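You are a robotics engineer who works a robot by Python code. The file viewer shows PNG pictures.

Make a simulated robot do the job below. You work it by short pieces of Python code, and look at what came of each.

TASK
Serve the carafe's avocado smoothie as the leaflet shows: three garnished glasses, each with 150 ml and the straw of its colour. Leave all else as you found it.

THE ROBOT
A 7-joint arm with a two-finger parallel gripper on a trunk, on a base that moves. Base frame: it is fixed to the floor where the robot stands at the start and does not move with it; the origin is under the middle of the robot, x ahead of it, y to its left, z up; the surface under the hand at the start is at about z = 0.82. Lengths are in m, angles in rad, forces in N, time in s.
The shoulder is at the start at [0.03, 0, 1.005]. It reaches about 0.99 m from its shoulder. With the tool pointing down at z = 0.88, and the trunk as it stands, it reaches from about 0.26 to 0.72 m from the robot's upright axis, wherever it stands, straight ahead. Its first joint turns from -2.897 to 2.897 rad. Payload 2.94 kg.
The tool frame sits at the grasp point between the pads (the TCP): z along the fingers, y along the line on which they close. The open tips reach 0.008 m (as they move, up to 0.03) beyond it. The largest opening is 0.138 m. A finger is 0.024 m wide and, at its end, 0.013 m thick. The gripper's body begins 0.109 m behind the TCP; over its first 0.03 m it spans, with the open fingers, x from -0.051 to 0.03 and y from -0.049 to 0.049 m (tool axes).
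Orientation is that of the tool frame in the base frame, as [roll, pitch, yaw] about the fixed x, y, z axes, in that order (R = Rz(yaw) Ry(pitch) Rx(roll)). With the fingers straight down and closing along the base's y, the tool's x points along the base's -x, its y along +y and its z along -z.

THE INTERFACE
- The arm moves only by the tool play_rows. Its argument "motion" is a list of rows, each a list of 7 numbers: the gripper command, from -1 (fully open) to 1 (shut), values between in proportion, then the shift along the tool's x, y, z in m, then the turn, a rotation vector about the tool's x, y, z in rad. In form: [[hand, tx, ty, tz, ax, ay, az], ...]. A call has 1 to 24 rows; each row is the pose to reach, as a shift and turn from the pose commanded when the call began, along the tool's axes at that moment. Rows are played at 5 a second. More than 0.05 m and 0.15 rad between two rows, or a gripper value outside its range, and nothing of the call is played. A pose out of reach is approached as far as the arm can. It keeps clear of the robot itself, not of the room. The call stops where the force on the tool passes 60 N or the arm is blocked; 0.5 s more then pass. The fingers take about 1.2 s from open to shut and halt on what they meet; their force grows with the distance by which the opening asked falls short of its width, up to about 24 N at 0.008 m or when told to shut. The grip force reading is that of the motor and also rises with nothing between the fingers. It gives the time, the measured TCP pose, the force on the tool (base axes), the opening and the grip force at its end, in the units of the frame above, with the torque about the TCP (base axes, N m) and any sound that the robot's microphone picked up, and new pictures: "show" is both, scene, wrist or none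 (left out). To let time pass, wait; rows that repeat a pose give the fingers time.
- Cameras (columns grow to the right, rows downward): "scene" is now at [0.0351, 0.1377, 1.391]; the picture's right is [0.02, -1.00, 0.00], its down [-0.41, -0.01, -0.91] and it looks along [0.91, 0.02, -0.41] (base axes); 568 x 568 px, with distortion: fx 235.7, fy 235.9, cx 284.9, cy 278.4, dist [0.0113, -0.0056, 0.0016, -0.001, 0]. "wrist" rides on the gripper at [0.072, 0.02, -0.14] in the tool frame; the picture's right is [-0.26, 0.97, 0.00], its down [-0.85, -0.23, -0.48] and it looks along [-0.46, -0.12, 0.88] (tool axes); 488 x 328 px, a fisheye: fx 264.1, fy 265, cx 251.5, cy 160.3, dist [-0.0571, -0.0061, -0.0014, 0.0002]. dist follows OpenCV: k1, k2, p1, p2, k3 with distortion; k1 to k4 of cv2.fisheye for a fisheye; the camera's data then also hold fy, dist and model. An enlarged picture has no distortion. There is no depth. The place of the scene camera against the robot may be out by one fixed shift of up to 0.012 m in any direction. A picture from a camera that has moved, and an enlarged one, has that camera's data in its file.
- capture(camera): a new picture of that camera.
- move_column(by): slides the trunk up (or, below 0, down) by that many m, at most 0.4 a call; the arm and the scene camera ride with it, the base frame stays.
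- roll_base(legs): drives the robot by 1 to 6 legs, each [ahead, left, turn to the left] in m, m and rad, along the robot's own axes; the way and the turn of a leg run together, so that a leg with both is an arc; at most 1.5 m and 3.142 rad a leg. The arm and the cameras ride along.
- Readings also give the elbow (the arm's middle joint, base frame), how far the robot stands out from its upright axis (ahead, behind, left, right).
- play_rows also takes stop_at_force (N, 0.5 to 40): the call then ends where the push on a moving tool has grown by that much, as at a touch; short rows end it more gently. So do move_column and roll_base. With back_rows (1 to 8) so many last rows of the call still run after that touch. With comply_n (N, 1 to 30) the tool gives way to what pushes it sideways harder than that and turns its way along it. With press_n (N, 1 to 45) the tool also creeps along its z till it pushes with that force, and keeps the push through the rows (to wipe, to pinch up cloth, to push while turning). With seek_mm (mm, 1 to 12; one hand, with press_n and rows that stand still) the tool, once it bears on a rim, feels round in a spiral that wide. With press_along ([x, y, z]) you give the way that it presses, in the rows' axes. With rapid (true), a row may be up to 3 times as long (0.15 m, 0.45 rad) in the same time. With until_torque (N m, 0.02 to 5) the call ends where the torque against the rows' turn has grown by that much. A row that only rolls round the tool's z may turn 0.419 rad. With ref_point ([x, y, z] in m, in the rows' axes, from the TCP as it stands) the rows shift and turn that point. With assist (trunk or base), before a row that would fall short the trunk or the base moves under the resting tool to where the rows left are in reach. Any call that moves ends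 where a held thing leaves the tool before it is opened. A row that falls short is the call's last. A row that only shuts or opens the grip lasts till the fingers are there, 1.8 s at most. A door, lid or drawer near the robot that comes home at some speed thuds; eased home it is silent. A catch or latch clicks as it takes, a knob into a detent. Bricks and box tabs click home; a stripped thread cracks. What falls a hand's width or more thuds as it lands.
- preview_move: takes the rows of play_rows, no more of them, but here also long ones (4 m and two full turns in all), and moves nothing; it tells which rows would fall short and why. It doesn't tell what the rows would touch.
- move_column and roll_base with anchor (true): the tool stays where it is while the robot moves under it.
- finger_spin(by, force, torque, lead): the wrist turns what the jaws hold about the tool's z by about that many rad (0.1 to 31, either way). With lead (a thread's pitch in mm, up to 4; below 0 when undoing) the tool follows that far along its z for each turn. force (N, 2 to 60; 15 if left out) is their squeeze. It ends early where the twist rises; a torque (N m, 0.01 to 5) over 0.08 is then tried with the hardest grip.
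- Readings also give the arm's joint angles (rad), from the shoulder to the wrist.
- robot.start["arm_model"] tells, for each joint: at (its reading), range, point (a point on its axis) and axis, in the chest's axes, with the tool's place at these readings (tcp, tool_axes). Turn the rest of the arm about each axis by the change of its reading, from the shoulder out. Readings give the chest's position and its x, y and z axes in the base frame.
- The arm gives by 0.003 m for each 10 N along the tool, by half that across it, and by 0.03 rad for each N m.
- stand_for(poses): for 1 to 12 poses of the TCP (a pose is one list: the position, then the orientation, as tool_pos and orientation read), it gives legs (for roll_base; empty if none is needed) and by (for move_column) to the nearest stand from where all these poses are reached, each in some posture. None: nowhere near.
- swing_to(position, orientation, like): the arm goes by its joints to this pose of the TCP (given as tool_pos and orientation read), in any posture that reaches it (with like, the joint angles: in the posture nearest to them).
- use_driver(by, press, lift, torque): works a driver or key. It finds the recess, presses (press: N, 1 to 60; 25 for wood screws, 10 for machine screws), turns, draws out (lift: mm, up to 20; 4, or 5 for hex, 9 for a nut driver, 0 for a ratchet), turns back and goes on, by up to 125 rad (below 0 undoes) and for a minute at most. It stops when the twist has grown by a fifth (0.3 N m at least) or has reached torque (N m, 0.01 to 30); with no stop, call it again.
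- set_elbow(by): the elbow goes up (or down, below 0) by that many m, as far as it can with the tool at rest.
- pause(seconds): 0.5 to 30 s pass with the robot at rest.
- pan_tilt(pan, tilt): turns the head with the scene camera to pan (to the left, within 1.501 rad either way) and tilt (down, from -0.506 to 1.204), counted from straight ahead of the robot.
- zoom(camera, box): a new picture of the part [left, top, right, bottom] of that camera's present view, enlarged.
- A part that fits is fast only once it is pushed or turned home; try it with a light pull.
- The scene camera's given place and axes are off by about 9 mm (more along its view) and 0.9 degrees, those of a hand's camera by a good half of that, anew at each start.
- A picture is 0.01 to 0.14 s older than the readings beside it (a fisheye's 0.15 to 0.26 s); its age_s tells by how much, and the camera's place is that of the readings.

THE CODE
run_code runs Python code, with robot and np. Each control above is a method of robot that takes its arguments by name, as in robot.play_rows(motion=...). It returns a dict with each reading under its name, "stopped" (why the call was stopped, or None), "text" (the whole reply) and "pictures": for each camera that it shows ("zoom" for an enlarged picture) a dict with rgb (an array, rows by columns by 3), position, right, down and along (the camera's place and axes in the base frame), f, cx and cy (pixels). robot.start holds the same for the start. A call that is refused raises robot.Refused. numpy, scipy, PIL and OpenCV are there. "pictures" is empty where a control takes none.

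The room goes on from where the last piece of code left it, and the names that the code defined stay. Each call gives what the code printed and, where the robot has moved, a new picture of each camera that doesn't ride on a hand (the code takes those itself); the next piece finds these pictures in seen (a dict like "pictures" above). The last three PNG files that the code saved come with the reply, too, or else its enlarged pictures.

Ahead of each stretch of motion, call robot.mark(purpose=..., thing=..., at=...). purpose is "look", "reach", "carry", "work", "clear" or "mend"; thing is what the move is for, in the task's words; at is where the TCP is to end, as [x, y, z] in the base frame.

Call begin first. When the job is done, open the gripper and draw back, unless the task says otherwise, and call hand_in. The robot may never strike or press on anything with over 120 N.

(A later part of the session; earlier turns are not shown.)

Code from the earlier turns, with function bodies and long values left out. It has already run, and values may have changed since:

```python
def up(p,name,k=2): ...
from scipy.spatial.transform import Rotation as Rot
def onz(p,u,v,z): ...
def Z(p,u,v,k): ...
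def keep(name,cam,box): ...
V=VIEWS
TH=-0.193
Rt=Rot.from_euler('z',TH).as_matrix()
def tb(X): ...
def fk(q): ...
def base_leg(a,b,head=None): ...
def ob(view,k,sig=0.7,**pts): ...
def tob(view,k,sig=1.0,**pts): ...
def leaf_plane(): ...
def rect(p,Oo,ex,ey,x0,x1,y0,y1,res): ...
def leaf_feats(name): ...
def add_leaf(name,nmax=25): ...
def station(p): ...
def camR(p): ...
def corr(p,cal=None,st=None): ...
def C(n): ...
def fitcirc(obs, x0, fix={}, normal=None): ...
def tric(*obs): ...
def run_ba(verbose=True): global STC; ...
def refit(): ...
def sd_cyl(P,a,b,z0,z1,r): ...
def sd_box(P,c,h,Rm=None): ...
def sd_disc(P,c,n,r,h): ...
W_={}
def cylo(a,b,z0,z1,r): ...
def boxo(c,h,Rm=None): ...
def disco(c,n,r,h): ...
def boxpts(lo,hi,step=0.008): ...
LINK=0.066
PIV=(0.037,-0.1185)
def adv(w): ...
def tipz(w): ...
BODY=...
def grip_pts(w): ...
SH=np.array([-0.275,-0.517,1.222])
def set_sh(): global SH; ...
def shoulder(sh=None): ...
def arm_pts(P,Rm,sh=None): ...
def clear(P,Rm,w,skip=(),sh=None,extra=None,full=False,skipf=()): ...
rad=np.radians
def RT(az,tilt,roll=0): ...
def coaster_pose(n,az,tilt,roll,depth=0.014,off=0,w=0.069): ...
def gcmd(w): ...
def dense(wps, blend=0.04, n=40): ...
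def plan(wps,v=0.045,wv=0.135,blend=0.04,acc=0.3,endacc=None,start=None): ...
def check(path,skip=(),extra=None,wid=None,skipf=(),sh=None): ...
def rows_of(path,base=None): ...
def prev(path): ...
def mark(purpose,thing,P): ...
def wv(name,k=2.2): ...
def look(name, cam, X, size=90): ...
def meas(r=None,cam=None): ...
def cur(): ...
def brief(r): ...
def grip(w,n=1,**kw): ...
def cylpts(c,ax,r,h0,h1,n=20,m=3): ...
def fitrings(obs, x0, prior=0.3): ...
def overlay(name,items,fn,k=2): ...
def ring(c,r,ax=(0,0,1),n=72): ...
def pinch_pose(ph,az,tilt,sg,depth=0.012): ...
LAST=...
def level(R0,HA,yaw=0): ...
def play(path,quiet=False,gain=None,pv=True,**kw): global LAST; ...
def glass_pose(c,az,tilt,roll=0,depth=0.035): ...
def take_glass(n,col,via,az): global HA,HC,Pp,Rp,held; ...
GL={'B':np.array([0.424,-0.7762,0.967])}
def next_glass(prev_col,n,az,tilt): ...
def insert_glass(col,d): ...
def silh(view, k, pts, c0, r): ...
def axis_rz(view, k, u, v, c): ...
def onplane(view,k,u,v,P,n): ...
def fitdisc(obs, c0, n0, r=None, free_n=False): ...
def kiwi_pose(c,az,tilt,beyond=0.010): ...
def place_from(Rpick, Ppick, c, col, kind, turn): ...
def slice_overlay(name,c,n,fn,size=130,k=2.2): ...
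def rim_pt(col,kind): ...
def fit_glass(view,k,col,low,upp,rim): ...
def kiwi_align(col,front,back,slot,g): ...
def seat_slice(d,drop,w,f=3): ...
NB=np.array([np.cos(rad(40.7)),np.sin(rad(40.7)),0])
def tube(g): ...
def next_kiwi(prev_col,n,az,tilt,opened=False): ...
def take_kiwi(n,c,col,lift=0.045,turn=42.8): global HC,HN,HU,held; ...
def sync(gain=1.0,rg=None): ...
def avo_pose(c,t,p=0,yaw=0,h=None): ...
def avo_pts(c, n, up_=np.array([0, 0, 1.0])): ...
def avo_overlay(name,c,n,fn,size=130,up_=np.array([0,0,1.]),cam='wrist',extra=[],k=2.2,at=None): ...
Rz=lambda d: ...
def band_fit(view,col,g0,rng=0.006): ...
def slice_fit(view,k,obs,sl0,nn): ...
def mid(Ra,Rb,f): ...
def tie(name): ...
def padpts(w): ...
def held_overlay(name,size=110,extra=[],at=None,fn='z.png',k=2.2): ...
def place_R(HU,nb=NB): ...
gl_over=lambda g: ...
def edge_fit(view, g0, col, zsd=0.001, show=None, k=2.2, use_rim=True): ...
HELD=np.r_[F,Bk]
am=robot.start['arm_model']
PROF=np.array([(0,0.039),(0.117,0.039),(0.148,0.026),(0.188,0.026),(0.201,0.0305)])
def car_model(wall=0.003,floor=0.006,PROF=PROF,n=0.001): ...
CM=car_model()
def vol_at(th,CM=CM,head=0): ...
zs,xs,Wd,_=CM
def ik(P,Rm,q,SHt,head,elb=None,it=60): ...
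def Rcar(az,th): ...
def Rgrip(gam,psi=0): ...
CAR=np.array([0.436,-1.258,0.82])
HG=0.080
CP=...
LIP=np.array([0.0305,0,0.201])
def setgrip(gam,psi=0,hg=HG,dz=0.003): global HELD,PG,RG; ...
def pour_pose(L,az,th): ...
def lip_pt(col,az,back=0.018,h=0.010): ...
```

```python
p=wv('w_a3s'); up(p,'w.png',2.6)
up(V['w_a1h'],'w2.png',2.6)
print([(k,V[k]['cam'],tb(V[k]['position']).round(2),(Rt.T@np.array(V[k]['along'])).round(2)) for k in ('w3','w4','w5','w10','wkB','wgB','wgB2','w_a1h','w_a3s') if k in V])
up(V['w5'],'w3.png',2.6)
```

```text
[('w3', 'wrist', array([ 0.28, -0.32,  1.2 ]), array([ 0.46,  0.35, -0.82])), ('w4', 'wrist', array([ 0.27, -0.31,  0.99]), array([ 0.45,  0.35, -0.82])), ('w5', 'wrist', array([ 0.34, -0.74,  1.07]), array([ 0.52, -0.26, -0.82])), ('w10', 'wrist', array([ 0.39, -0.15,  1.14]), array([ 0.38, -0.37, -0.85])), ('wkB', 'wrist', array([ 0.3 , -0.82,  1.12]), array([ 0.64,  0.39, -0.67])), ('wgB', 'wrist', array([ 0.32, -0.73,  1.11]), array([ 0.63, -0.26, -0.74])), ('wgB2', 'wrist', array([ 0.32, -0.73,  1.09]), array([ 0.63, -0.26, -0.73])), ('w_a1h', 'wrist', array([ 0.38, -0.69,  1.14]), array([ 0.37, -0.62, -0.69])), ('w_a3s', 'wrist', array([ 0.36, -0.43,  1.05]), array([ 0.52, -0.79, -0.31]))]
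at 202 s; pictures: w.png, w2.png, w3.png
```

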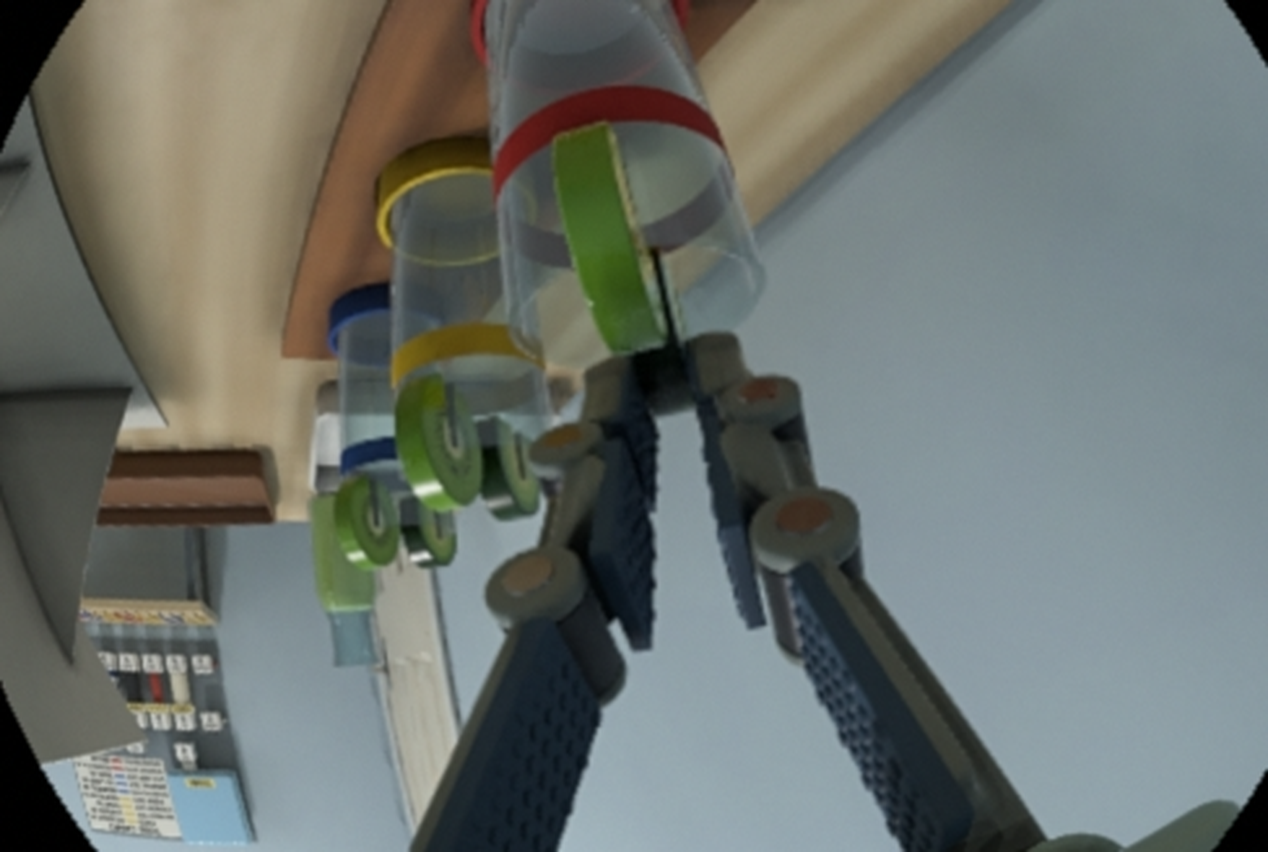

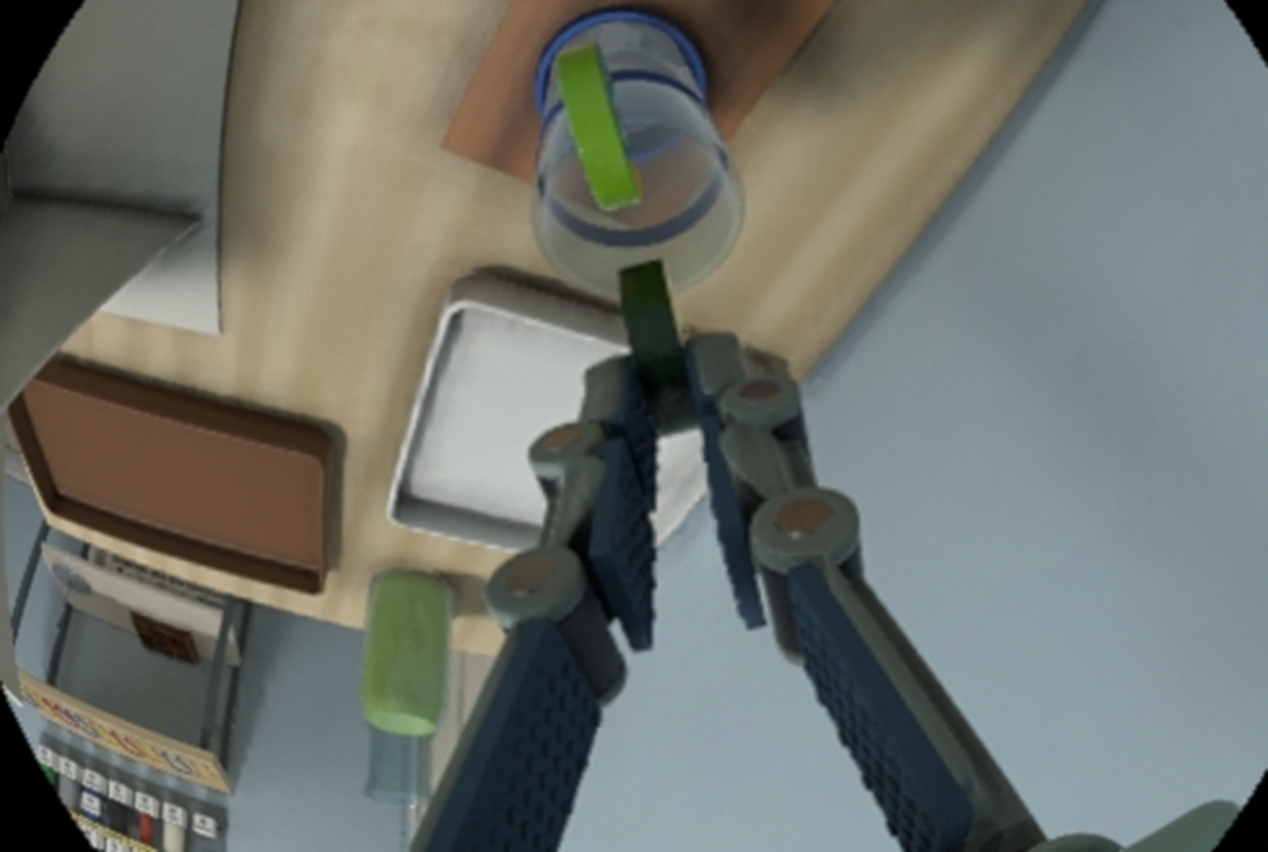

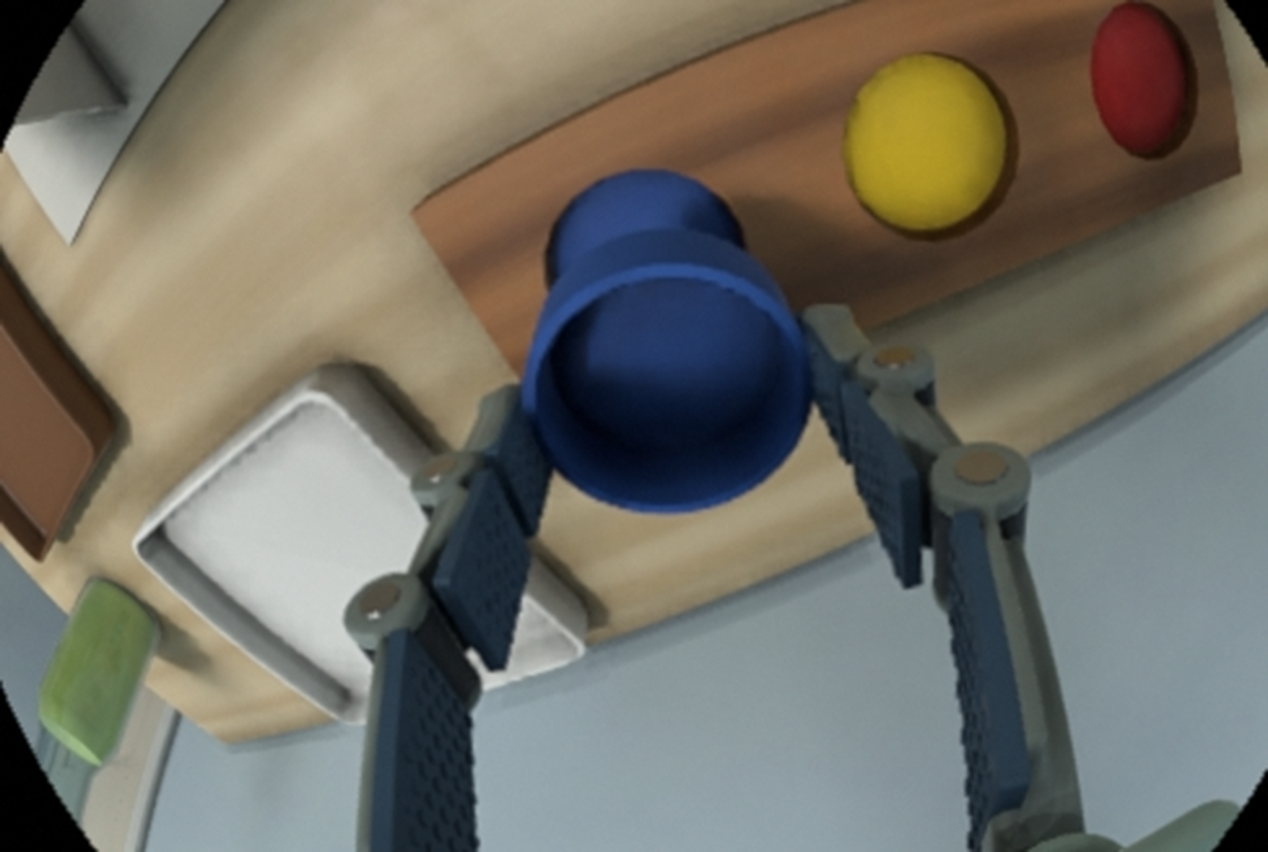

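```python
k=2.6
print('gusset R foot',tric(('w_a3s',k,130,388),('w_a1h',k,199,217),('w5',k,124,104)))
print('plate corner',tric(('w_a3s',k,167,426),('w_a1h',k,221,333),('w5',k,72,244)))
print('gusset L foot',tb(onz(*Z(C('w_a3s'),28,161,k),0.823)))
nL=np.array([0.8619,0.075,-0.5015]); cL=np.array([0.122,-0.8068,0.9579])
print('gusset top',onplane('w_a3s',k,72,662,cL+0.003*nL,nL),'leaf corner',onplane('w_a3s',k,146,742,cL+0.003*nL,nL))
print('leaf corner on z',tb(onz(*Z(C('w_a3s'),146,742,k),1.087)), 'gusset root', tb(onz(*Z(C('w_a1h'),12,196,k),0.823)))
print('white FL top',tric(('w_a1h',k,455,303),('w5',k,312,388)),'white FR top',tric(('w_a1h',k,389,520),('w5',k,135,545)),'white BL',tb(onz(*Z(C('w5'),585,652,k),0.85)))
print('brown BR top',tric(('w_a1h',k,322,592),('w5',k,40,560),('w_a3s',k,272,522)),'brown BL',tric(('w_a1h',k,328,462),('w5',k,95,458)))
print('brown FR',tb(onz(*Z(C('w_a1h'),50,520,k),0.85)))
keep('w_car4','wrist',[105,180,165,265]); up(V['w_car4'],'z.png',2.5)
```

```text
gusset R foot (array([ 0.2337, -0.9204,  0.8252]), [0.0013, 0.0024, 0.003])
plate corner (array([ 0.2538, -1.0006,  0.8243]), [0.0014, 0.0014, 0.0023])
gusset L foot [ 0.2094 -0.6713  0.823 ]
gusset top [ 0.1756 -0.9282  1.0258] leaf corner [ 0.2152 -0.9899  1.0847]
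leaf corner on z [ 0.2082 -1.0162  1.087 ] gusset root [ 0.0578 -0.9369  0.823 ]
white FL top (array([ 0.3938, -0.915 ,  0.8443]), [0.002, 0.002]) white FR top (array([ 0.3936, -1.0962,  0.8562]), [0.0005, 0.0005]) white BL [ 0.5847 -0.91    0.85  ]
brown BR top (array([ 0.3492, -1.2419,  0.8505]), [0.0011, 0.0025, 0.003]) brown BL (array([ 0.3445, -1.0322,  0.8725]), [0.0022, 0.0022])
brown FR [ 0.0343 -1.287   0.85  ]
at 202 s; pictures: z.png
```

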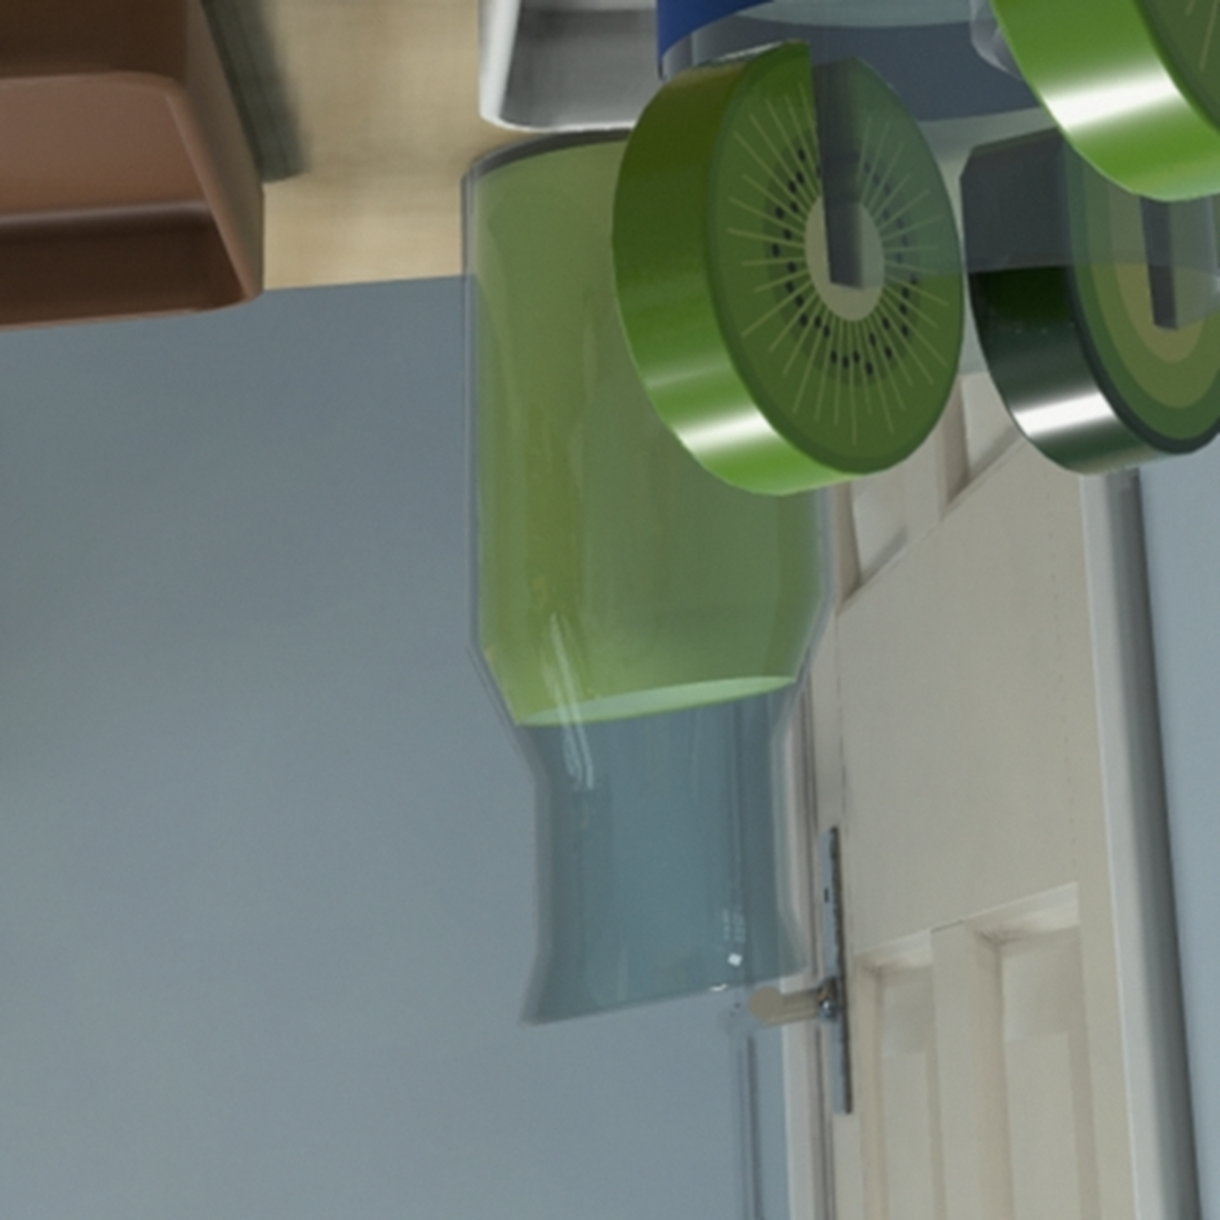

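```python
def tri_obs(A,B,Cc):
    A,B,Cc=map(np.array,(A,B,Cc)); pts=np.array([A+(B-A)*u+(Cc-A)*v for u in np.linspace(0,1,60) for v in np.linspace(0,1,60) if u+v<=1.0001])
    from scipy.spatial import cKDTree
    T=cKDTree(pts); return lambda P:T.query(P)[0]-0.003
W_.pop('leafpost',None)
W_['gusR']=tri_obs((0.236,-0.921,0.825),(0.176,-0.928,1.03),(0.058,-0.937,0.825))
W_['gusL']=tri_obs((0.213,-0.671,0.825),(0.153,-0.676,1.03),(0.036,-0.686,0.825))
W_['white']=boxo([0.49,-1.005,0.838],[0.10,0.095,0.02]); W_['brown']=boxo([0.19,-1.165,0.842],[0.165,0.125,0.022])
W_['car']=lambda P:np.minimum(sd_cyl(P,CAR[0],CAR[1],0.82,0.945,0.039),sd_cyl(P,CAR[0],CAR[1],0.82,1.021,0.031))
sc=robot.capture(camera='scene')['pictures']['scene']; camo=tb(sc['position'])-SH; print('cam off',camo)
HEAD=LAST['robot x, y, heading'][2]-TH
def links(pts,P,Rm):
    S,E,Wr=pts[1],pts[3],pts[5]; A=np.array([S+(E-S)*t for t in np.linspace(0,1,12)]+[E+(Wr-E)*t for t in np.linspace(0,1,12)]+[Wr+(P-Wr)*t for t in np.linspace(0,0.35,5)])
    return A,np.r_[[0.06]*11,0.075,0.07,[0.052]*10,0.055,[0.045]*5]
def los(cam,X,P,Rm,pts,held=True):
    A,rr=links(pts,P,Rm); G=np.r_[grip_pts(0.078),BODY]@Rm.T+P; Hh=HELD@Rm.T+P; d=(X-cam)/np.linalg.norm(X-cam)
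    f=lambda Q:np.linalg.norm(np.cross(Q-cam,d),axis=1)
    return [round(float(x),3) for x in((f(A)-rr).min(),f(G).min(),f(Hh).min())]
def armclear(pts,P,Rm):
    A,rr=links(pts,P,Rm); return min((round(float((f(A)-rr).min()),3),n) for n,f in W_.items())
setgrip(20)
for bb in (-0.74,-0.80):
    S=np.array([-0.275,bb,1.154]); q=np.array([0.3,0.9,0,1.0,0.5,0.5,2.2])
    print('stand',bb)
    for azg in (-25,-10,0,15):
        Rc=Rcar(azg,0); P,Rm=CAR+Rc@PG,Rc@RG; qq,er,pts=ik(P,Rm,np.array([0.5,0.9,0,1.0,1.5,0.5,1.0]),S,HEAD); print(' pick',azg,qq.round(2),round(er,4),armclear(pts,P,Rm),clear(P,Rm,0.11,skip=('car',),sh=S))
    for col,az,ths in (('B',40,(55,63,76)),('Y',30,(70,83)),('R',32,(78,92))):
        for th in ths:
            P,Rm=pour_pose(lip_pt(col,az),az,th); q,er,pts=ik(P,Rm,q,S,HEAD); c,d=clear(P,Rm,0.078,extra=HELD,sh=S,full=True,skip=('car',))
            X=GL[col]+np.array([-0.026,0.005,-0.053])
            print(' ',col,th,q.round(2),d,armclear(pts,P,Rm),[x for x in c if x[1][-1]!=col or x[1]=='gusR'][:2],'los',los(S+camo,X,P,Rm,pts))
```

```text
cam off [-0.0015  0.1276  0.3552]
stand -0.74
 pick -25 [0.96 1.25 0.   1.16 2.57 0.56 0.39] 0.0 (0.045, 'leaf') ([(0.0288, 'brown', 'body'), (0.0415, 'brown', 'finger'), (0.0471, 'leaf', 'arm')], 0.6309)
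 pick -10 [1.05 1.34 0.   0.96 1.96 0.68 0.82] 0.0 (0.052, 'brown') ([(0.0288, 'brown', 'body'), (0.0481, 'brown', 'finger'), (0.0594, 'table', 'finger')], 0.6617)
 pick 0 [ 1.1   1.47 -0.    0.68  1.62  0.82  1.1 ] 0.0 (0.052, 'brown') ([(0.0288, 'brown', 'body'), (0.0486, 'brown', 'finger'), (0.0594, 'table', 'finger')], 0.6925)
 pick 15 [ 1.12  1.78 -0.1   0.02  1.39  1.15  1.48] 0.0479 (0.057, 'brown') ([(0.0288, 'brown', 'body'), (0.0421, 'brown', 'finger'), (0.0594, 'table', 'finger')], 0.7494)
  B 55 [ 0.53  0.7  -0.    1.6   0.34  0.73  1.87] 0.5429 (0.036, 'leaf') [(0.0119, 'leaf', 'body'), (0.0307, 'table', 'held')] los [0.067, 0.071, 0.041]
  B 63 [ 0.48  0.7  -0.01  1.51  0.14  0.86  2.08] 0.5629 (0.058, 'leaf') [(0.0284, 'leaf', 'body'), (0.0373, 'gusR', 'held')] los [0.058, 0.067, 0.044]
  B 76 [ 0.4   0.76 -0.01  1.33 -0.09  1.13  2.29] 0.6018 (0.099, 'leaf') [(0.0458, 'gusR', 'held'), (0.0527, 'leaf', 'body')] los [0.045, 0.063, 0.048]
  Y 70 [ 0.22  0.68  0.    1.51 -0.    0.96  2.61] 0.5647 (0.087, 'leaf') [(0.0148, 'KB', 'held'), (0.0343, 'GB', 'held')] los [0.05, 0.026, 0.03]
  Y 83 [ 0.16  0.8  -0.    1.22 -0.11  1.33  2.7 ] 0.6218 (0.131, 'leaf') [(0.02, 'KB', 'held'), (0.0387, 'GB', 'held')] los [0.037, 0.023, 0.032]
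  R 78 [ 0.    0.8   0.    1.24 -0.05  1.23  2.81] 0.6173 (0.128, 'leaf') [(0.0203, 'KY', 'held'), (0.039, 'GY', 'held')] los [0.041, 0.009, 0.022]
  R 92 [-0.03  1.03 -0.    0.76 -0.12  1.71  2.83] 0.6843 (0.155, 'leaf') [(0.0272, 'KY', 'held'), (0.0458, 'GY', 'held')] los [0.026, 0.012, 0.025]
stand -0.8
 pick -25 [ 0.88  1.17 -0.    1.37  2.77  0.65  0.22] 0.0 (0.052, 'brown') ([(0.0288, 'brown', 'body'), (0.0415, 'brown', 'finger'), (0.0571, 'leaf', 'arm')], 0.5931)
 pick -10 [0.99 1.23 0.   1.23 2.19 0.71 0.58] 0.0 (0.052, 'brown') ([(0.0288, 'brown', 'body'), (0.0481, 'brown', 'finger'), (0.0594, 'table', 'finger')], 0.6196)
 pick 0 [1.04 1.3  0.   1.05 1.85 0.81 0.81] 0.0 (0.052, 'brown') ([(0.0288, 'brown', 'body'), (0.0486, 'brown', 'finger'), (0.0594, 'table', 'finger')], 0.6482)
 pick 15 [ 1.09  1.54 -0.    0.53  1.44  1.05  1.18] 0.0 (0.053, 'brown') ([(0.0288, 'brown', 'body'), (0.0421, 'brown', 'finger'), (0.0594, 'table', 'finger')], 0.7031)
  B 55 [ 0.42  0.66 -0.    1.67  0.34  0.67  1.97] 0.5268 (0.036, 'leaf') [(0.0119, 'leaf', 'body'), (0.0307, 'table', 'held')] los [0.067, 0.063, 0.038]
  B 63 [ 0.37  0.67 -0.01  1.57  0.14  0.82  2.18] 0.5496 (0.058, 'leaf') [(0.0284, 'leaf', 'body'), (0.0373, 'gusR', 'held')] los [0.059, 0.059, 0.041]
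  B 76 [ 0.3   0.73 -0.01  1.37 -0.08  1.11  2.39] 0.5933 (0.099, 'leaf') [(0.0458, 'gusR', 'held'), (0.0527, 'leaf', 'body')] los [0.047, 0.054, 0.045]
  Y 70 [ 0.11  0.68  0.    1.49 -0.    0.96  2.72] 0.5675 (0.087, 'leaf') [(0.0148, 'KB', 'held'), (0.0343, 'GB', 'held')] los [0.048, 0.016, 0.024]
  Y 83 [ 0.07  0.82 -0.    1.18 -0.08  1.35  2.79] 0.6274 (0.131, 'leaf') [(0.02, 'KB', 'held'), (0.0387, 'GB', 'held')] los [0.037, 0.013, 0.025]
  R 78 [-0.09  0.84  0.    1.16 -0.04  1.28  2.9 ] 0.6322 (0.128, 'leaf') [(0.0203, 'KY', 'held'), (0.039, 'GY', 'held')] los [0.039, 0.001, 0.015]
  R 92 [-0.12  1.13 -0.    0.57 -0.09  1.82  2.9 ] 0.7009 (0.134, 'leaf') [(0.0272, 'KY', 'held'), (0.0458, 'GY', 'held')] los [0.014, 0.006, 0.018]
at 202 s; pictures: none, as the robot has not moved
```

```python
P0,R0=cur()
Pu=P0+np.array([-0.01,-0.02,0.115])
path=plan([(P0+[0,0,0.05],R0,0.021),(Pu,R0,0.05)],start=(P0+[0,0,0.0005],R0,0.020),blend=0.03,acc=0.25)
c=check(path,skipf=('AR','GR')); prev(path)
mark('clear','avocado slice on the red glass',Pu)
r=play([(P0+[0,0,0.0005],R0,0.020)],gain=0)
r=play(path)
P,Rm=cur(); q=np.array(LAST['joint angles']); _,_,pts,_=fk(q); pts=SH+pts@Rz(np.degrees(HEAD)).T
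for db in (0,-0.05,-0.1,-0.15,-0.2,-0.25):
    D=np.array([0,db,0]); print(db,armclear(pts+D,P+D,Rm),clear(P+D,Rm,0.05,sh=SH+D))
look('s_G','scene',GL['Y']+[0,0,-0.04],110); up(V['s_G'],'s.png',2.2)
p=dict(robot.capture(camera='scene')['pictures']['scene']); up(p,'s2.png',2)
```

```text
7 rows; reach 0.5824 clear [(0.02, 'KR', 'finger', 0), (0.0498, 'GY', 'finger', 0), (0.0504, 'KY', 'finger', 0)]
every row is in reach
t 203.1 tcp [ 0.4437 -0.5561  0.9948] w 0.0196 gf 0.1 F [-0.7, -0.2, 0.6] T [-0.04, -0.02, -0.03] stopped None q [-0.506, 0.995, -0.894, 1.463, 0.077, 0.506, 1.061] elbow [ 0.007 -0.325  1.331] sh z 1.1544
   err [-0.0008  0.0014 -0.0019] [-0.0018 -0.0018  0.0011]
t 205.1 tcp [ 0.4351 -0.5773  1.1087] w 0.0495 gf 0.0 F [0.1, 0.3, 0.0] T [-0.01, -0.04, -0.02] stopped None q [-0.501, 0.801, -0.941, 1.426, 0.023, 0.667, 0.949] elbow [-0.019 -0.354  1.39 ] sh z 1.1544
   err [ 0.0006  0.0003 -0.0026] [0.0002 0.0023 0.0001]
0 (0.209, 'leaf') ([(0.0998, 'AR', 'finger'), (0.1008, 'KY', 'finger'), (0.1093, 'KR', 'finger')], 0.5822)
-0.05 (0.192, 'leaf') ([(0.0974, 'KY', 'finger'), (0.1061, 'AR', 'finger'), (0.1074, 'AY', 'finger')], 0.5822)
-0.1 (0.185, 'leaf') ([(0.1005, 'AY', 'finger'), (0.1044, 'KB', 'finger'), (0.107, 'KY', 'finger')], 0.5822)
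-0.15 (0.182, 'leaf') ([(0.0972, 'KB', 'finger'), (0.1038, 'AY', 'finger'), (0.1082, 'AB', 'finger')], 0.5822)
-0.2 (0.179, 'leaf') ([(0.1009, 'AB', 'finger'), (0.1063, 'KB', 'finger'), (0.1154, 'GB', 'finger')], 0.5822)
-0.25 (0.176, 'leaf') ([(0.1032, 'AB', 'finger'), (0.1187, 'GB', 'finger'), (0.1235, 'KB', 'finger')], 0.5822)
at 205 s; pictures: scene, s.png, s2.png
```

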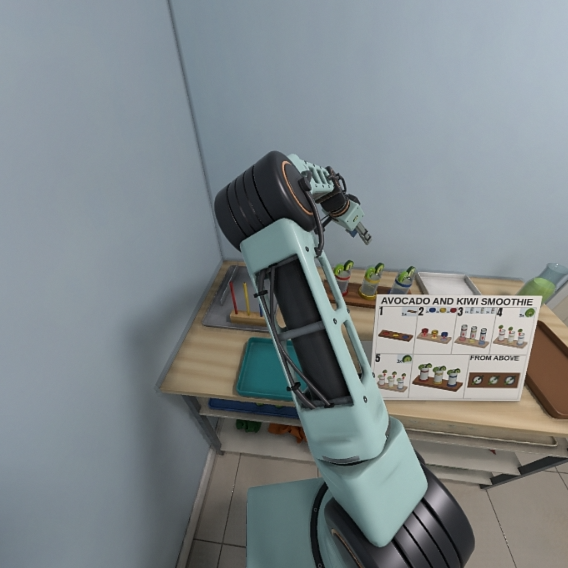

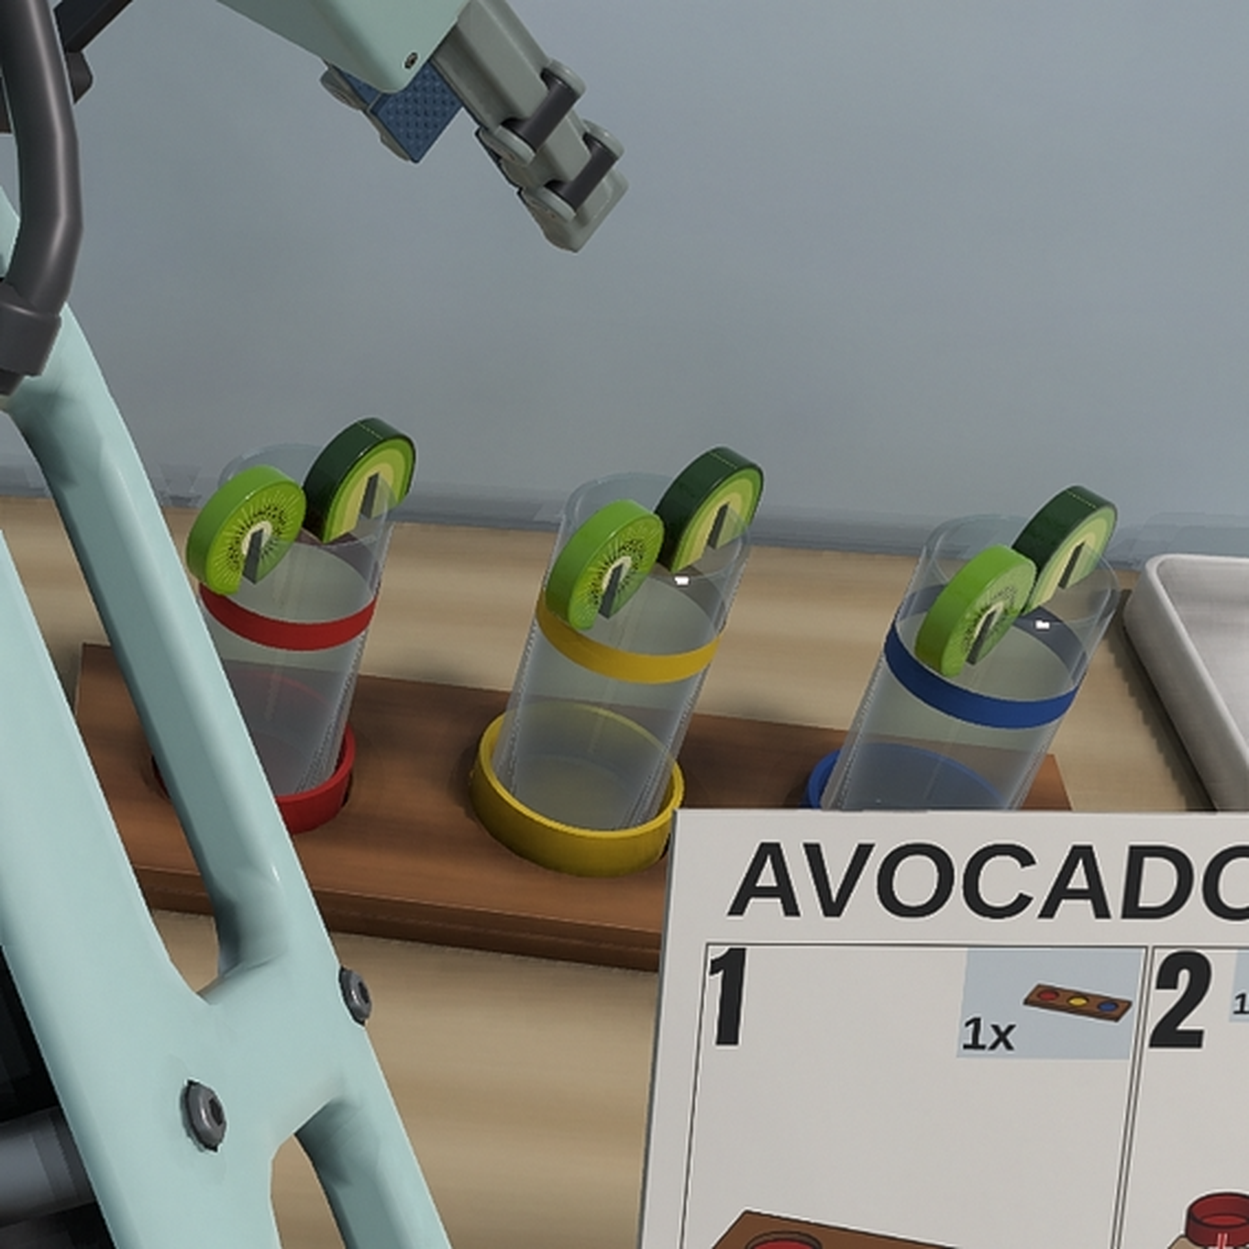

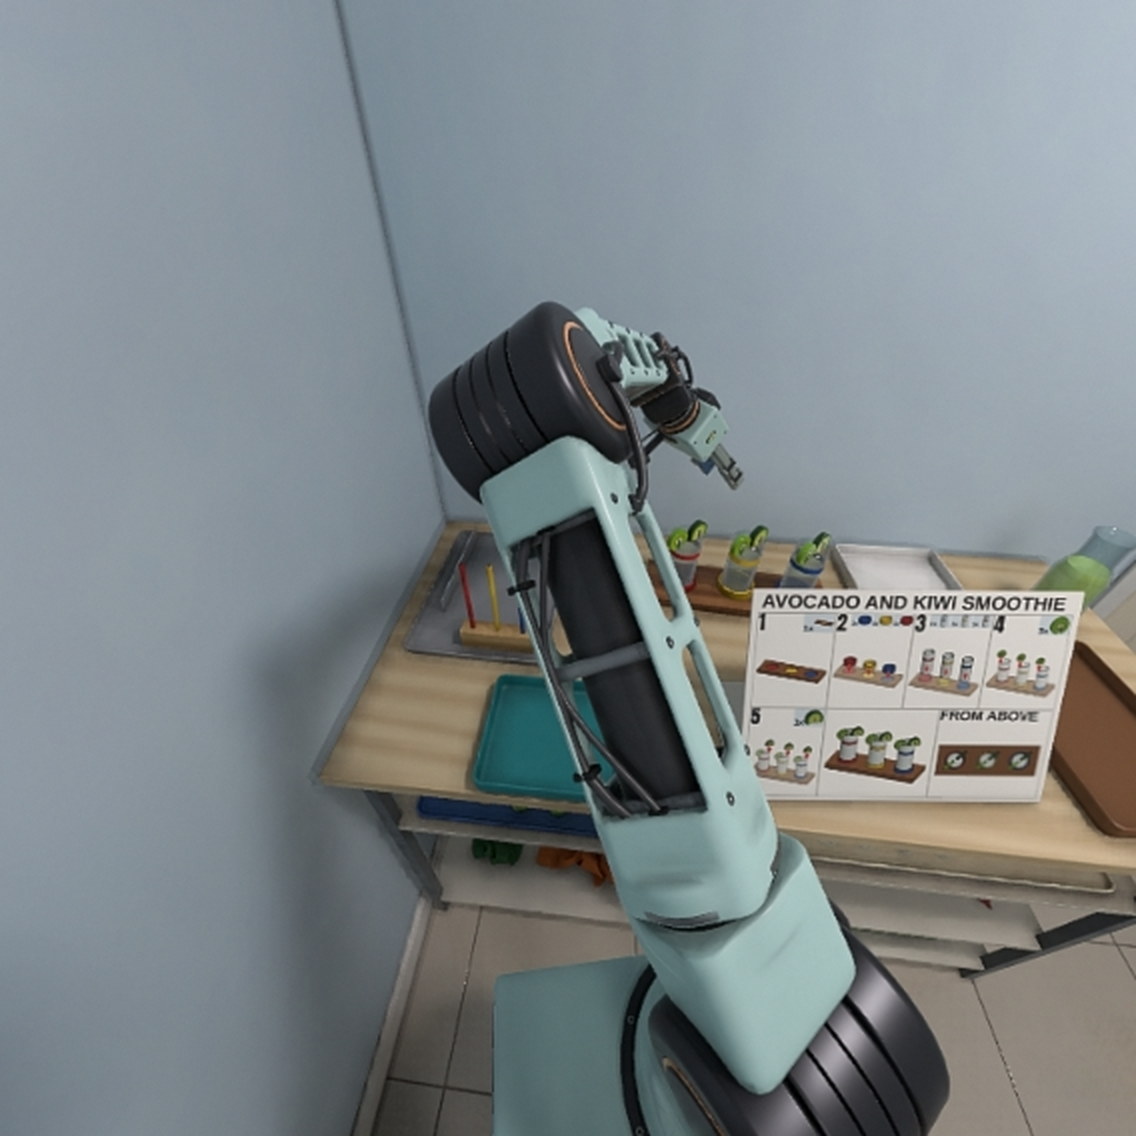

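```python
setgrip(20,10)
BB=-0.76; D=np.array([0,BB-SH[1],0]); S=SH+D
AZC=-20; Rc0=Rcar(AZC,0); Pg,Rg=CAR+Rc0@PG,Rc0@RG
Ppre=Pg-0.10*Rg[:,2]
q_now=np.array(LAST['joint angles'])
q_pre,er,pts=ik(Ppre,Rg,np.array([1.0,1.2,0,1.1,2.0,0.6,0.8]),S,HEAD); print(q_pre.round(2),er)
def fkt(q,S):
    f,Rf,pts,_=fk(q); Rch=Rz(np.degrees(HEAD)); return S+Rch@f,Rch@Rf,S+pts@Rch.T
for u in np.linspace(0,1,11):
    P,Rm,pts=fkt(q_now+(q_pre-q_now)*u,S); print(round(u,1),P.round(3),Rm[:,2].round(2),Rm[:,0].round(2),'wrist',pts[5].round(2),armclear(pts,P,Rm),clear(P,Rm,0.09,sh=S)[0][:2])
```

```text
[ 1.13  1.06 -0.    1.49  2.11  0.84  0.54] 2.7849490210672707e-10
0.0 [ 0.435 -0.818  1.108] [ 0.45 -0.52 -0.72] [-0.47  0.54 -0.69] wrist [ 0.31 -0.68  1.3 ] (0.176, 'leaf') [(0.1038, 'AB', 'finger'), (0.1186, 'GB', 'finger')]
0.1 [ 0.42  -0.852  1.043] [ 0.36 -0.42 -0.84] [-0.4   0.74 -0.54] wrist [ 0.32 -0.74  1.27] (0.146, 'leaf') [(0.0495, 'AB', 'finger'), (0.0656, 'GB', 'finger')]
0.2 [ 0.405 -0.878  0.988] [ 0.29 -0.28 -0.91] [-0.27  0.89 -0.36] wrist [ 0.33 -0.8   1.24] (0.119, 'leaf') [(0.0384, 'AB', 'finger'), (0.055, 'GB', 'finger')]
0.3 [ 0.393 -0.899  0.944] [ 0.27 -0.13 -0.95] [-0.11  0.98 -0.16] wrist [ 0.32 -0.86  1.2 ] (0.097, 'leaf') [(0.0588, 'AB', 'finger'), (0.0625, 'white', 'finger')]
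0.4 [ 0.388 -0.919  0.913] [ 0.3   0.02 -0.95] [0.07 1.   0.05] wrist [ 0.3  -0.93  1.17] (0.072, 'leaf') [(0.0427, 'white', 'finger'), (0.0493, 'table', 'finger')]
0.5 [ 0.388 -0.943  0.895] [ 0.39  0.15 -0.91] [0.25 0.93 0.26] wrist [ 0.28 -0.98  1.14] (0.033, 'leaf') [(0.0275, 'white', 'finger'), (0.028, 'table', 'finger')]
0.6 [ 0.391 -0.976  0.888] [ 0.51  0.22 -0.83] [0.39 0.8  0.45] wrist [ 0.25 -1.04  1.11] (-0.001, 'leaf') [(-0.0014, 'leaf', 'arm'), (0.0168, 'white', 'finger')]
0.7 [ 0.394 -1.023  0.892] [ 0.65  0.23 -0.73] [0.49 0.61 0.63] wrist [ 0.22 -1.08  1.09] (0.011, 'leaf') [(0.0082, 'white', 'finger'), (0.0198, 'leaf', 'arm')]
0.8 [ 0.391 -1.083  0.903] [ 0.78  0.16 -0.6 ] [0.51 0.38 0.77] wrist [ 0.18 -1.13  1.07] (0.055, 'leaf') [(0.0117, 'white', 'finger'), (0.0198, 'brown', 'finger')]
0.9 [ 0.375 -1.157  0.918] [ 0.88  0.03 -0.47] [0.46 0.15 0.88] wrist [ 0.13 -1.17  1.05] (0.092, 'brown') [(0.0154, 'car', 'finger'), (0.0325, 'white', 'finger')]
1.0 [ 0.341 -1.241  0.935] [ 0.93 -0.16 -0.34] [ 0.34 -0.06  0.94] wrist [ 0.09 -1.2   1.03] (0.087, 'brown') [(0.045, 'car', 'finger'), (0.052, 'brown', 'finger')]
at 205 s; pictures: none, as the robot has not moved
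```

```python
def reach_path(S,Pstart,Rstart,qn):
    q_pre,er,pts=ik(Ppre,Rg,np.array([1.0,1.2,0,1.1,2.0,0.6,0.8]),S,HEAD)
    Ru=lambda u:fkt(qn+(q_pre-qn)*u,S)[1]
    wps=[(np.array([0.405,-0.93,1.085]),Ru(0.25),0.07),(np.array([0.365,-1.06,1.06]),Ru(0.5),0.09),(np.array([0.325,-1.185,1.015]),Ru(0.76),0.11),(Ppre-0.012*Rg[:,2]+[0,0,0.01],Ru(0.96),0.11),(Ppre,Rg,0.11)]
    return plan(wps,start=(Pstart,Rstart,0.05),blend=0.06,acc=0.25,endacc=0.2)
def sim(path,q,S,extra=None,skip=(),every=2,wid=None,elb=None):
    worst=(9,); out=[]
    for i,(P,Rm,w) in enumerate(path):
        q,er,pts=ik(P,Rm,q,S,HEAD,it=12,elb=elb); ac=armclear(pts,P,Rm); worst=min(worst,ac+(i,)); out.append(q)
        if every and (i%every==0 or i==len(path)-1): print(i,P.round(3),q.round(2),round(er,4),ac)
    print('arm worst',worst,'max dq',np.abs(np.diff(np.array(out),axis=0)).max(0).round(2)); return q
P,Rm=cur()
pathR=reach_path(S,P+D,Rm,q_now); check(pathR,sh=S); qq=sim(pathR,q_now,S,every=3)
# carry: lift, tilt and swing over to the blue glass
def car_pose(G,az,th):
    Rc=Rcar(az,th); return np.array(G,float)+Rc@(PG-[0,0,HG]),Rc@RG
G0=CAR+[0,0,HG]
PB,RB=pour_pose(lip_pt('B',40)+[-0.004,-0.004,0.022],40,56)
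def carry_path(start=None):
    wps=[car_pose(G0+[0,0,0.07],AZC,0)+(0,),car_pose([0.425,-1.20,1.06],-5,22)+(0,),car_pose([0.40,-1.06,1.09],22,48)+(0,),car_pose([0.365,-0.93,1.03],38,54)+(0,),(PB,RB,0)]
    return plan(wps,v=0.025,wv=0.07,blend=0.06,acc=0.12,start=start)
pathC=carry_path((Pg,Rg,0)); check(pathC,skip=('car','table'),extra=HELD,wid=0.078,sh=S); qq=sim(pathC,ik(Pg,Rg,qq,S,HEAD)[0],S,every=3)
pp=[pour_pose(lip_pt(c,az),az,th)+(0,) for c,az,th in (('B',40,63),('B',40,76),('Y',30,70),('Y',30,83),('R',32,78),('R',32,93))]
for x in pp: 
    qq,er,pts=ik(x[0],x[1],qq,S,HEAD); print(qq.round(2),clear(x[0],x[1],0.078,extra=HELD,sh=S,full=True))
allp=pathR[2::3]+[pathR[-1],(Pg,Rg,0.1)]+pathC[3::5]+pp; print(len(allp))
print(robot.preview_move(motion=rows_of([(a-D,b,0.05) for a,b,c in allp]))['text'])
```

```text
26 rows; reach 0.6275 clear [(0.0336, 'car', 'finger', 17), (0.0541, 'brown', 'finger', 25), (0.063, 'brown', 'body', 25), (0.0699, 'leaf', 'finger', 12), (0.096, 'leaf', 'body', 12)]
0 [ 0.434 -0.825  1.109] [-0.34  0.7  -0.67  1.42 -0.29  0.69  1.16] 0.0001 (0.177, 'leaf')
3 [ 0.422 -0.868  1.099] [ 0.14  0.61 -0.11  1.36 -0.49  0.83  1.33] 0.0 (0.182, 'leaf')
6 [ 0.403 -0.935  1.084] [ 0.44  0.65  0.02  1.26 -0.18  0.92  1.23] 0.0 (0.175, 'leaf')
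9 [ 0.381 -1.008  1.07 ] [0.68 0.69 0.04 1.22 0.16 0.95 1.14] 0.0 (0.14, 'leaf')
12 [ 0.359 -1.079  1.053] [0.88 0.76 0.04 1.19 0.48 0.97 1.09] 0.0 (0.126, 'leaf')
15 [ 0.338 -1.143  1.03 ] [1.06 0.82 0.04 1.25 0.82 0.92 1.02] 0.0 (0.143, 'leaf')
18 [ 0.326 -1.197  1.   ] [1.18 0.91 0.06 1.33 1.19 0.85 0.91] 0.0 (0.171, 'leaf')
21 [ 0.329 -1.23   0.96 ] [1.21 1.   0.07 1.44 1.71 0.79 0.67] 0.0 (0.127, 'brown')
24 [ 0.339 -1.241  0.937] [1.16 1.06 0.03 1.48 2.06 0.82 0.54] 0.0 (0.09, 'brown')
25 [ 0.341 -1.241  0.935] [1.15 1.06 0.02 1.49 2.1  0.83 0.53] 0.0 (0.087, 'brown')
arm worst (0.087, 'brown', 25) max dq [0.18 0.06 0.25 0.05 0.19 0.05 0.13]
36 rows; reach 0.7028 clear [(0.0268, 'KB', 'held', 35), (0.0275, 'leaf', 'body', 35), (0.0281, 'GB', 'held', 35), (0.0295, 'AB', 'held', 34), (0.0315, 'brown', 'body', 0)]
0 [ 0.433 -1.258  0.904] [1.03 1.29 0.   1.06 2.04 0.69 0.73] 0.0 (0.055, 'brown')
3 [ 0.433 -1.258  0.929] [ 1.03  1.24 -0.    1.1   2.02  0.68  0.76] 0.0 (0.08, 'brown')
6 [ 0.432 -1.251  0.979] [ 1.02  1.12 -0.01  1.14  1.85  0.65  0.94] 0.0 (0.095, 'car')
9 [ 0.427 -1.226  1.022] [ 0.99  1.02 -0.06  1.08  1.36  0.7   1.42] 0.0 (0.117, 'car')
12 [ 0.422 -1.196  1.056] [ 0.97  0.99 -0.07  0.93  0.97  0.88  1.78] 0.0 (0.149, 'car')
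15 [ 0.415 -1.155  1.072] [ 0.93  0.99 -0.04  0.8   0.72  1.07  1.94] 0.0 (0.175, 'car')
18 [ 0.408 -1.11   1.082] [ 0.88  1.02 -0.02  0.65  0.55  1.28  2.02] 0.0 (0.188, 'leaf')
21 [ 0.398 -1.059  1.085] [ 0.8   1.05 -0.01  0.55  0.43  1.46  2.04] 0.0 (0.183, 'leaf')
24 [ 0.381 -0.992  1.061] [ 0.71  0.92 -0.    0.83  0.37  1.38  1.95] 0.0 (0.15, 'leaf')
27 [ 0.36  -0.931  1.026] [0.63 0.83 0.   1.1  0.33 1.25 1.88] 0.0 (0.12, 'leaf')
30 [ 0.335 -0.892  0.988] [0.58 0.77 0.   1.31 0.33 1.1  1.85] 0.0 (0.084, 'leaf')
33 [ 0.32  -0.872  0.965] [0.55 0.75 0.   1.42 0.34 1.02 1.84] 0.0 (0.063, 'leaf')
35 [ 0.317 -0.867  0.959] [0.54 0.74 0.   1.45 0.34 1.   1.83] 0.0 (0.059, 'leaf')
arm worst (0.055, 'brown', 0) max dq [0.03 0.05 0.02 0.11 0.17 0.08 0.17]
[ 0.49  0.79 -0.    1.36  0.22  1.07  1.98] ([(0.0084, 'GB', 'held'), (0.0132, 'KB', 'held'), (0.0137, 'AB', 'held'), (0.0373, 'gusR', 'held'), (0.0419, 'leaf', 'body'), (0.0542, 'table', 'held')], 0.595)
[ 0.41  0.86 -0.    1.15  0.02  1.33  2.18] ([(0.01, 'GB', 'held'), (0.0128, 'KB', 'held'), (0.0133, 'AB', 'held'), (0.0458, 'gusR', 'held'), (0.0661, 'leaf', 'body'), (0.0717, 'leaf', 'held')], 0.6326)
[0.25 0.75 0.   1.4  0.15 1.1  2.45] ([(0.0098, 'GY', 'held'), (0.011, 'KY', 'held'), (0.0148, 'AY', 'held'), (0.0148, 'KB', 'held'), (0.0343, 'GB', 'held'), (0.0379, 'GB', 'finger')], 0.5879)
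[ 0.19  0.88 -0.    1.09  0.03  1.46  2.58] ([(0.0097, 'KY', 'held'), (0.01, 'GY', 'held'), (0.0147, 'AY', 'held'), (0.02, 'KB', 'held'), (0.0387, 'GB', 'held'), (0.0443, 'GB', 'finger')], 0.6432)
[0.04 0.87 0.   1.12 0.1  1.35 2.68] ([(0.01, 'GR', 'held'), (0.011, 'KR', 'held'), (0.0145, 'AR', 'held'), (0.0203, 'KY', 'held'), (0.039, 'GY', 'held'), (0.0427, 'GY', 'finger')], 0.6372)
[-0.    1.19 -0.    0.46  0.02  1.93  2.77] ([(0.0088, 'KR', 'held'), (0.01, 'GR', 'held'), (0.0143, 'AR', 'held'), (0.0278, 'KY', 'held'), (0.0464, 'GY', 'held'), (0.0535, 'KY', 'finger')], 0.7071)
23
every row is in reach
at 205 s; pictures: scene
```

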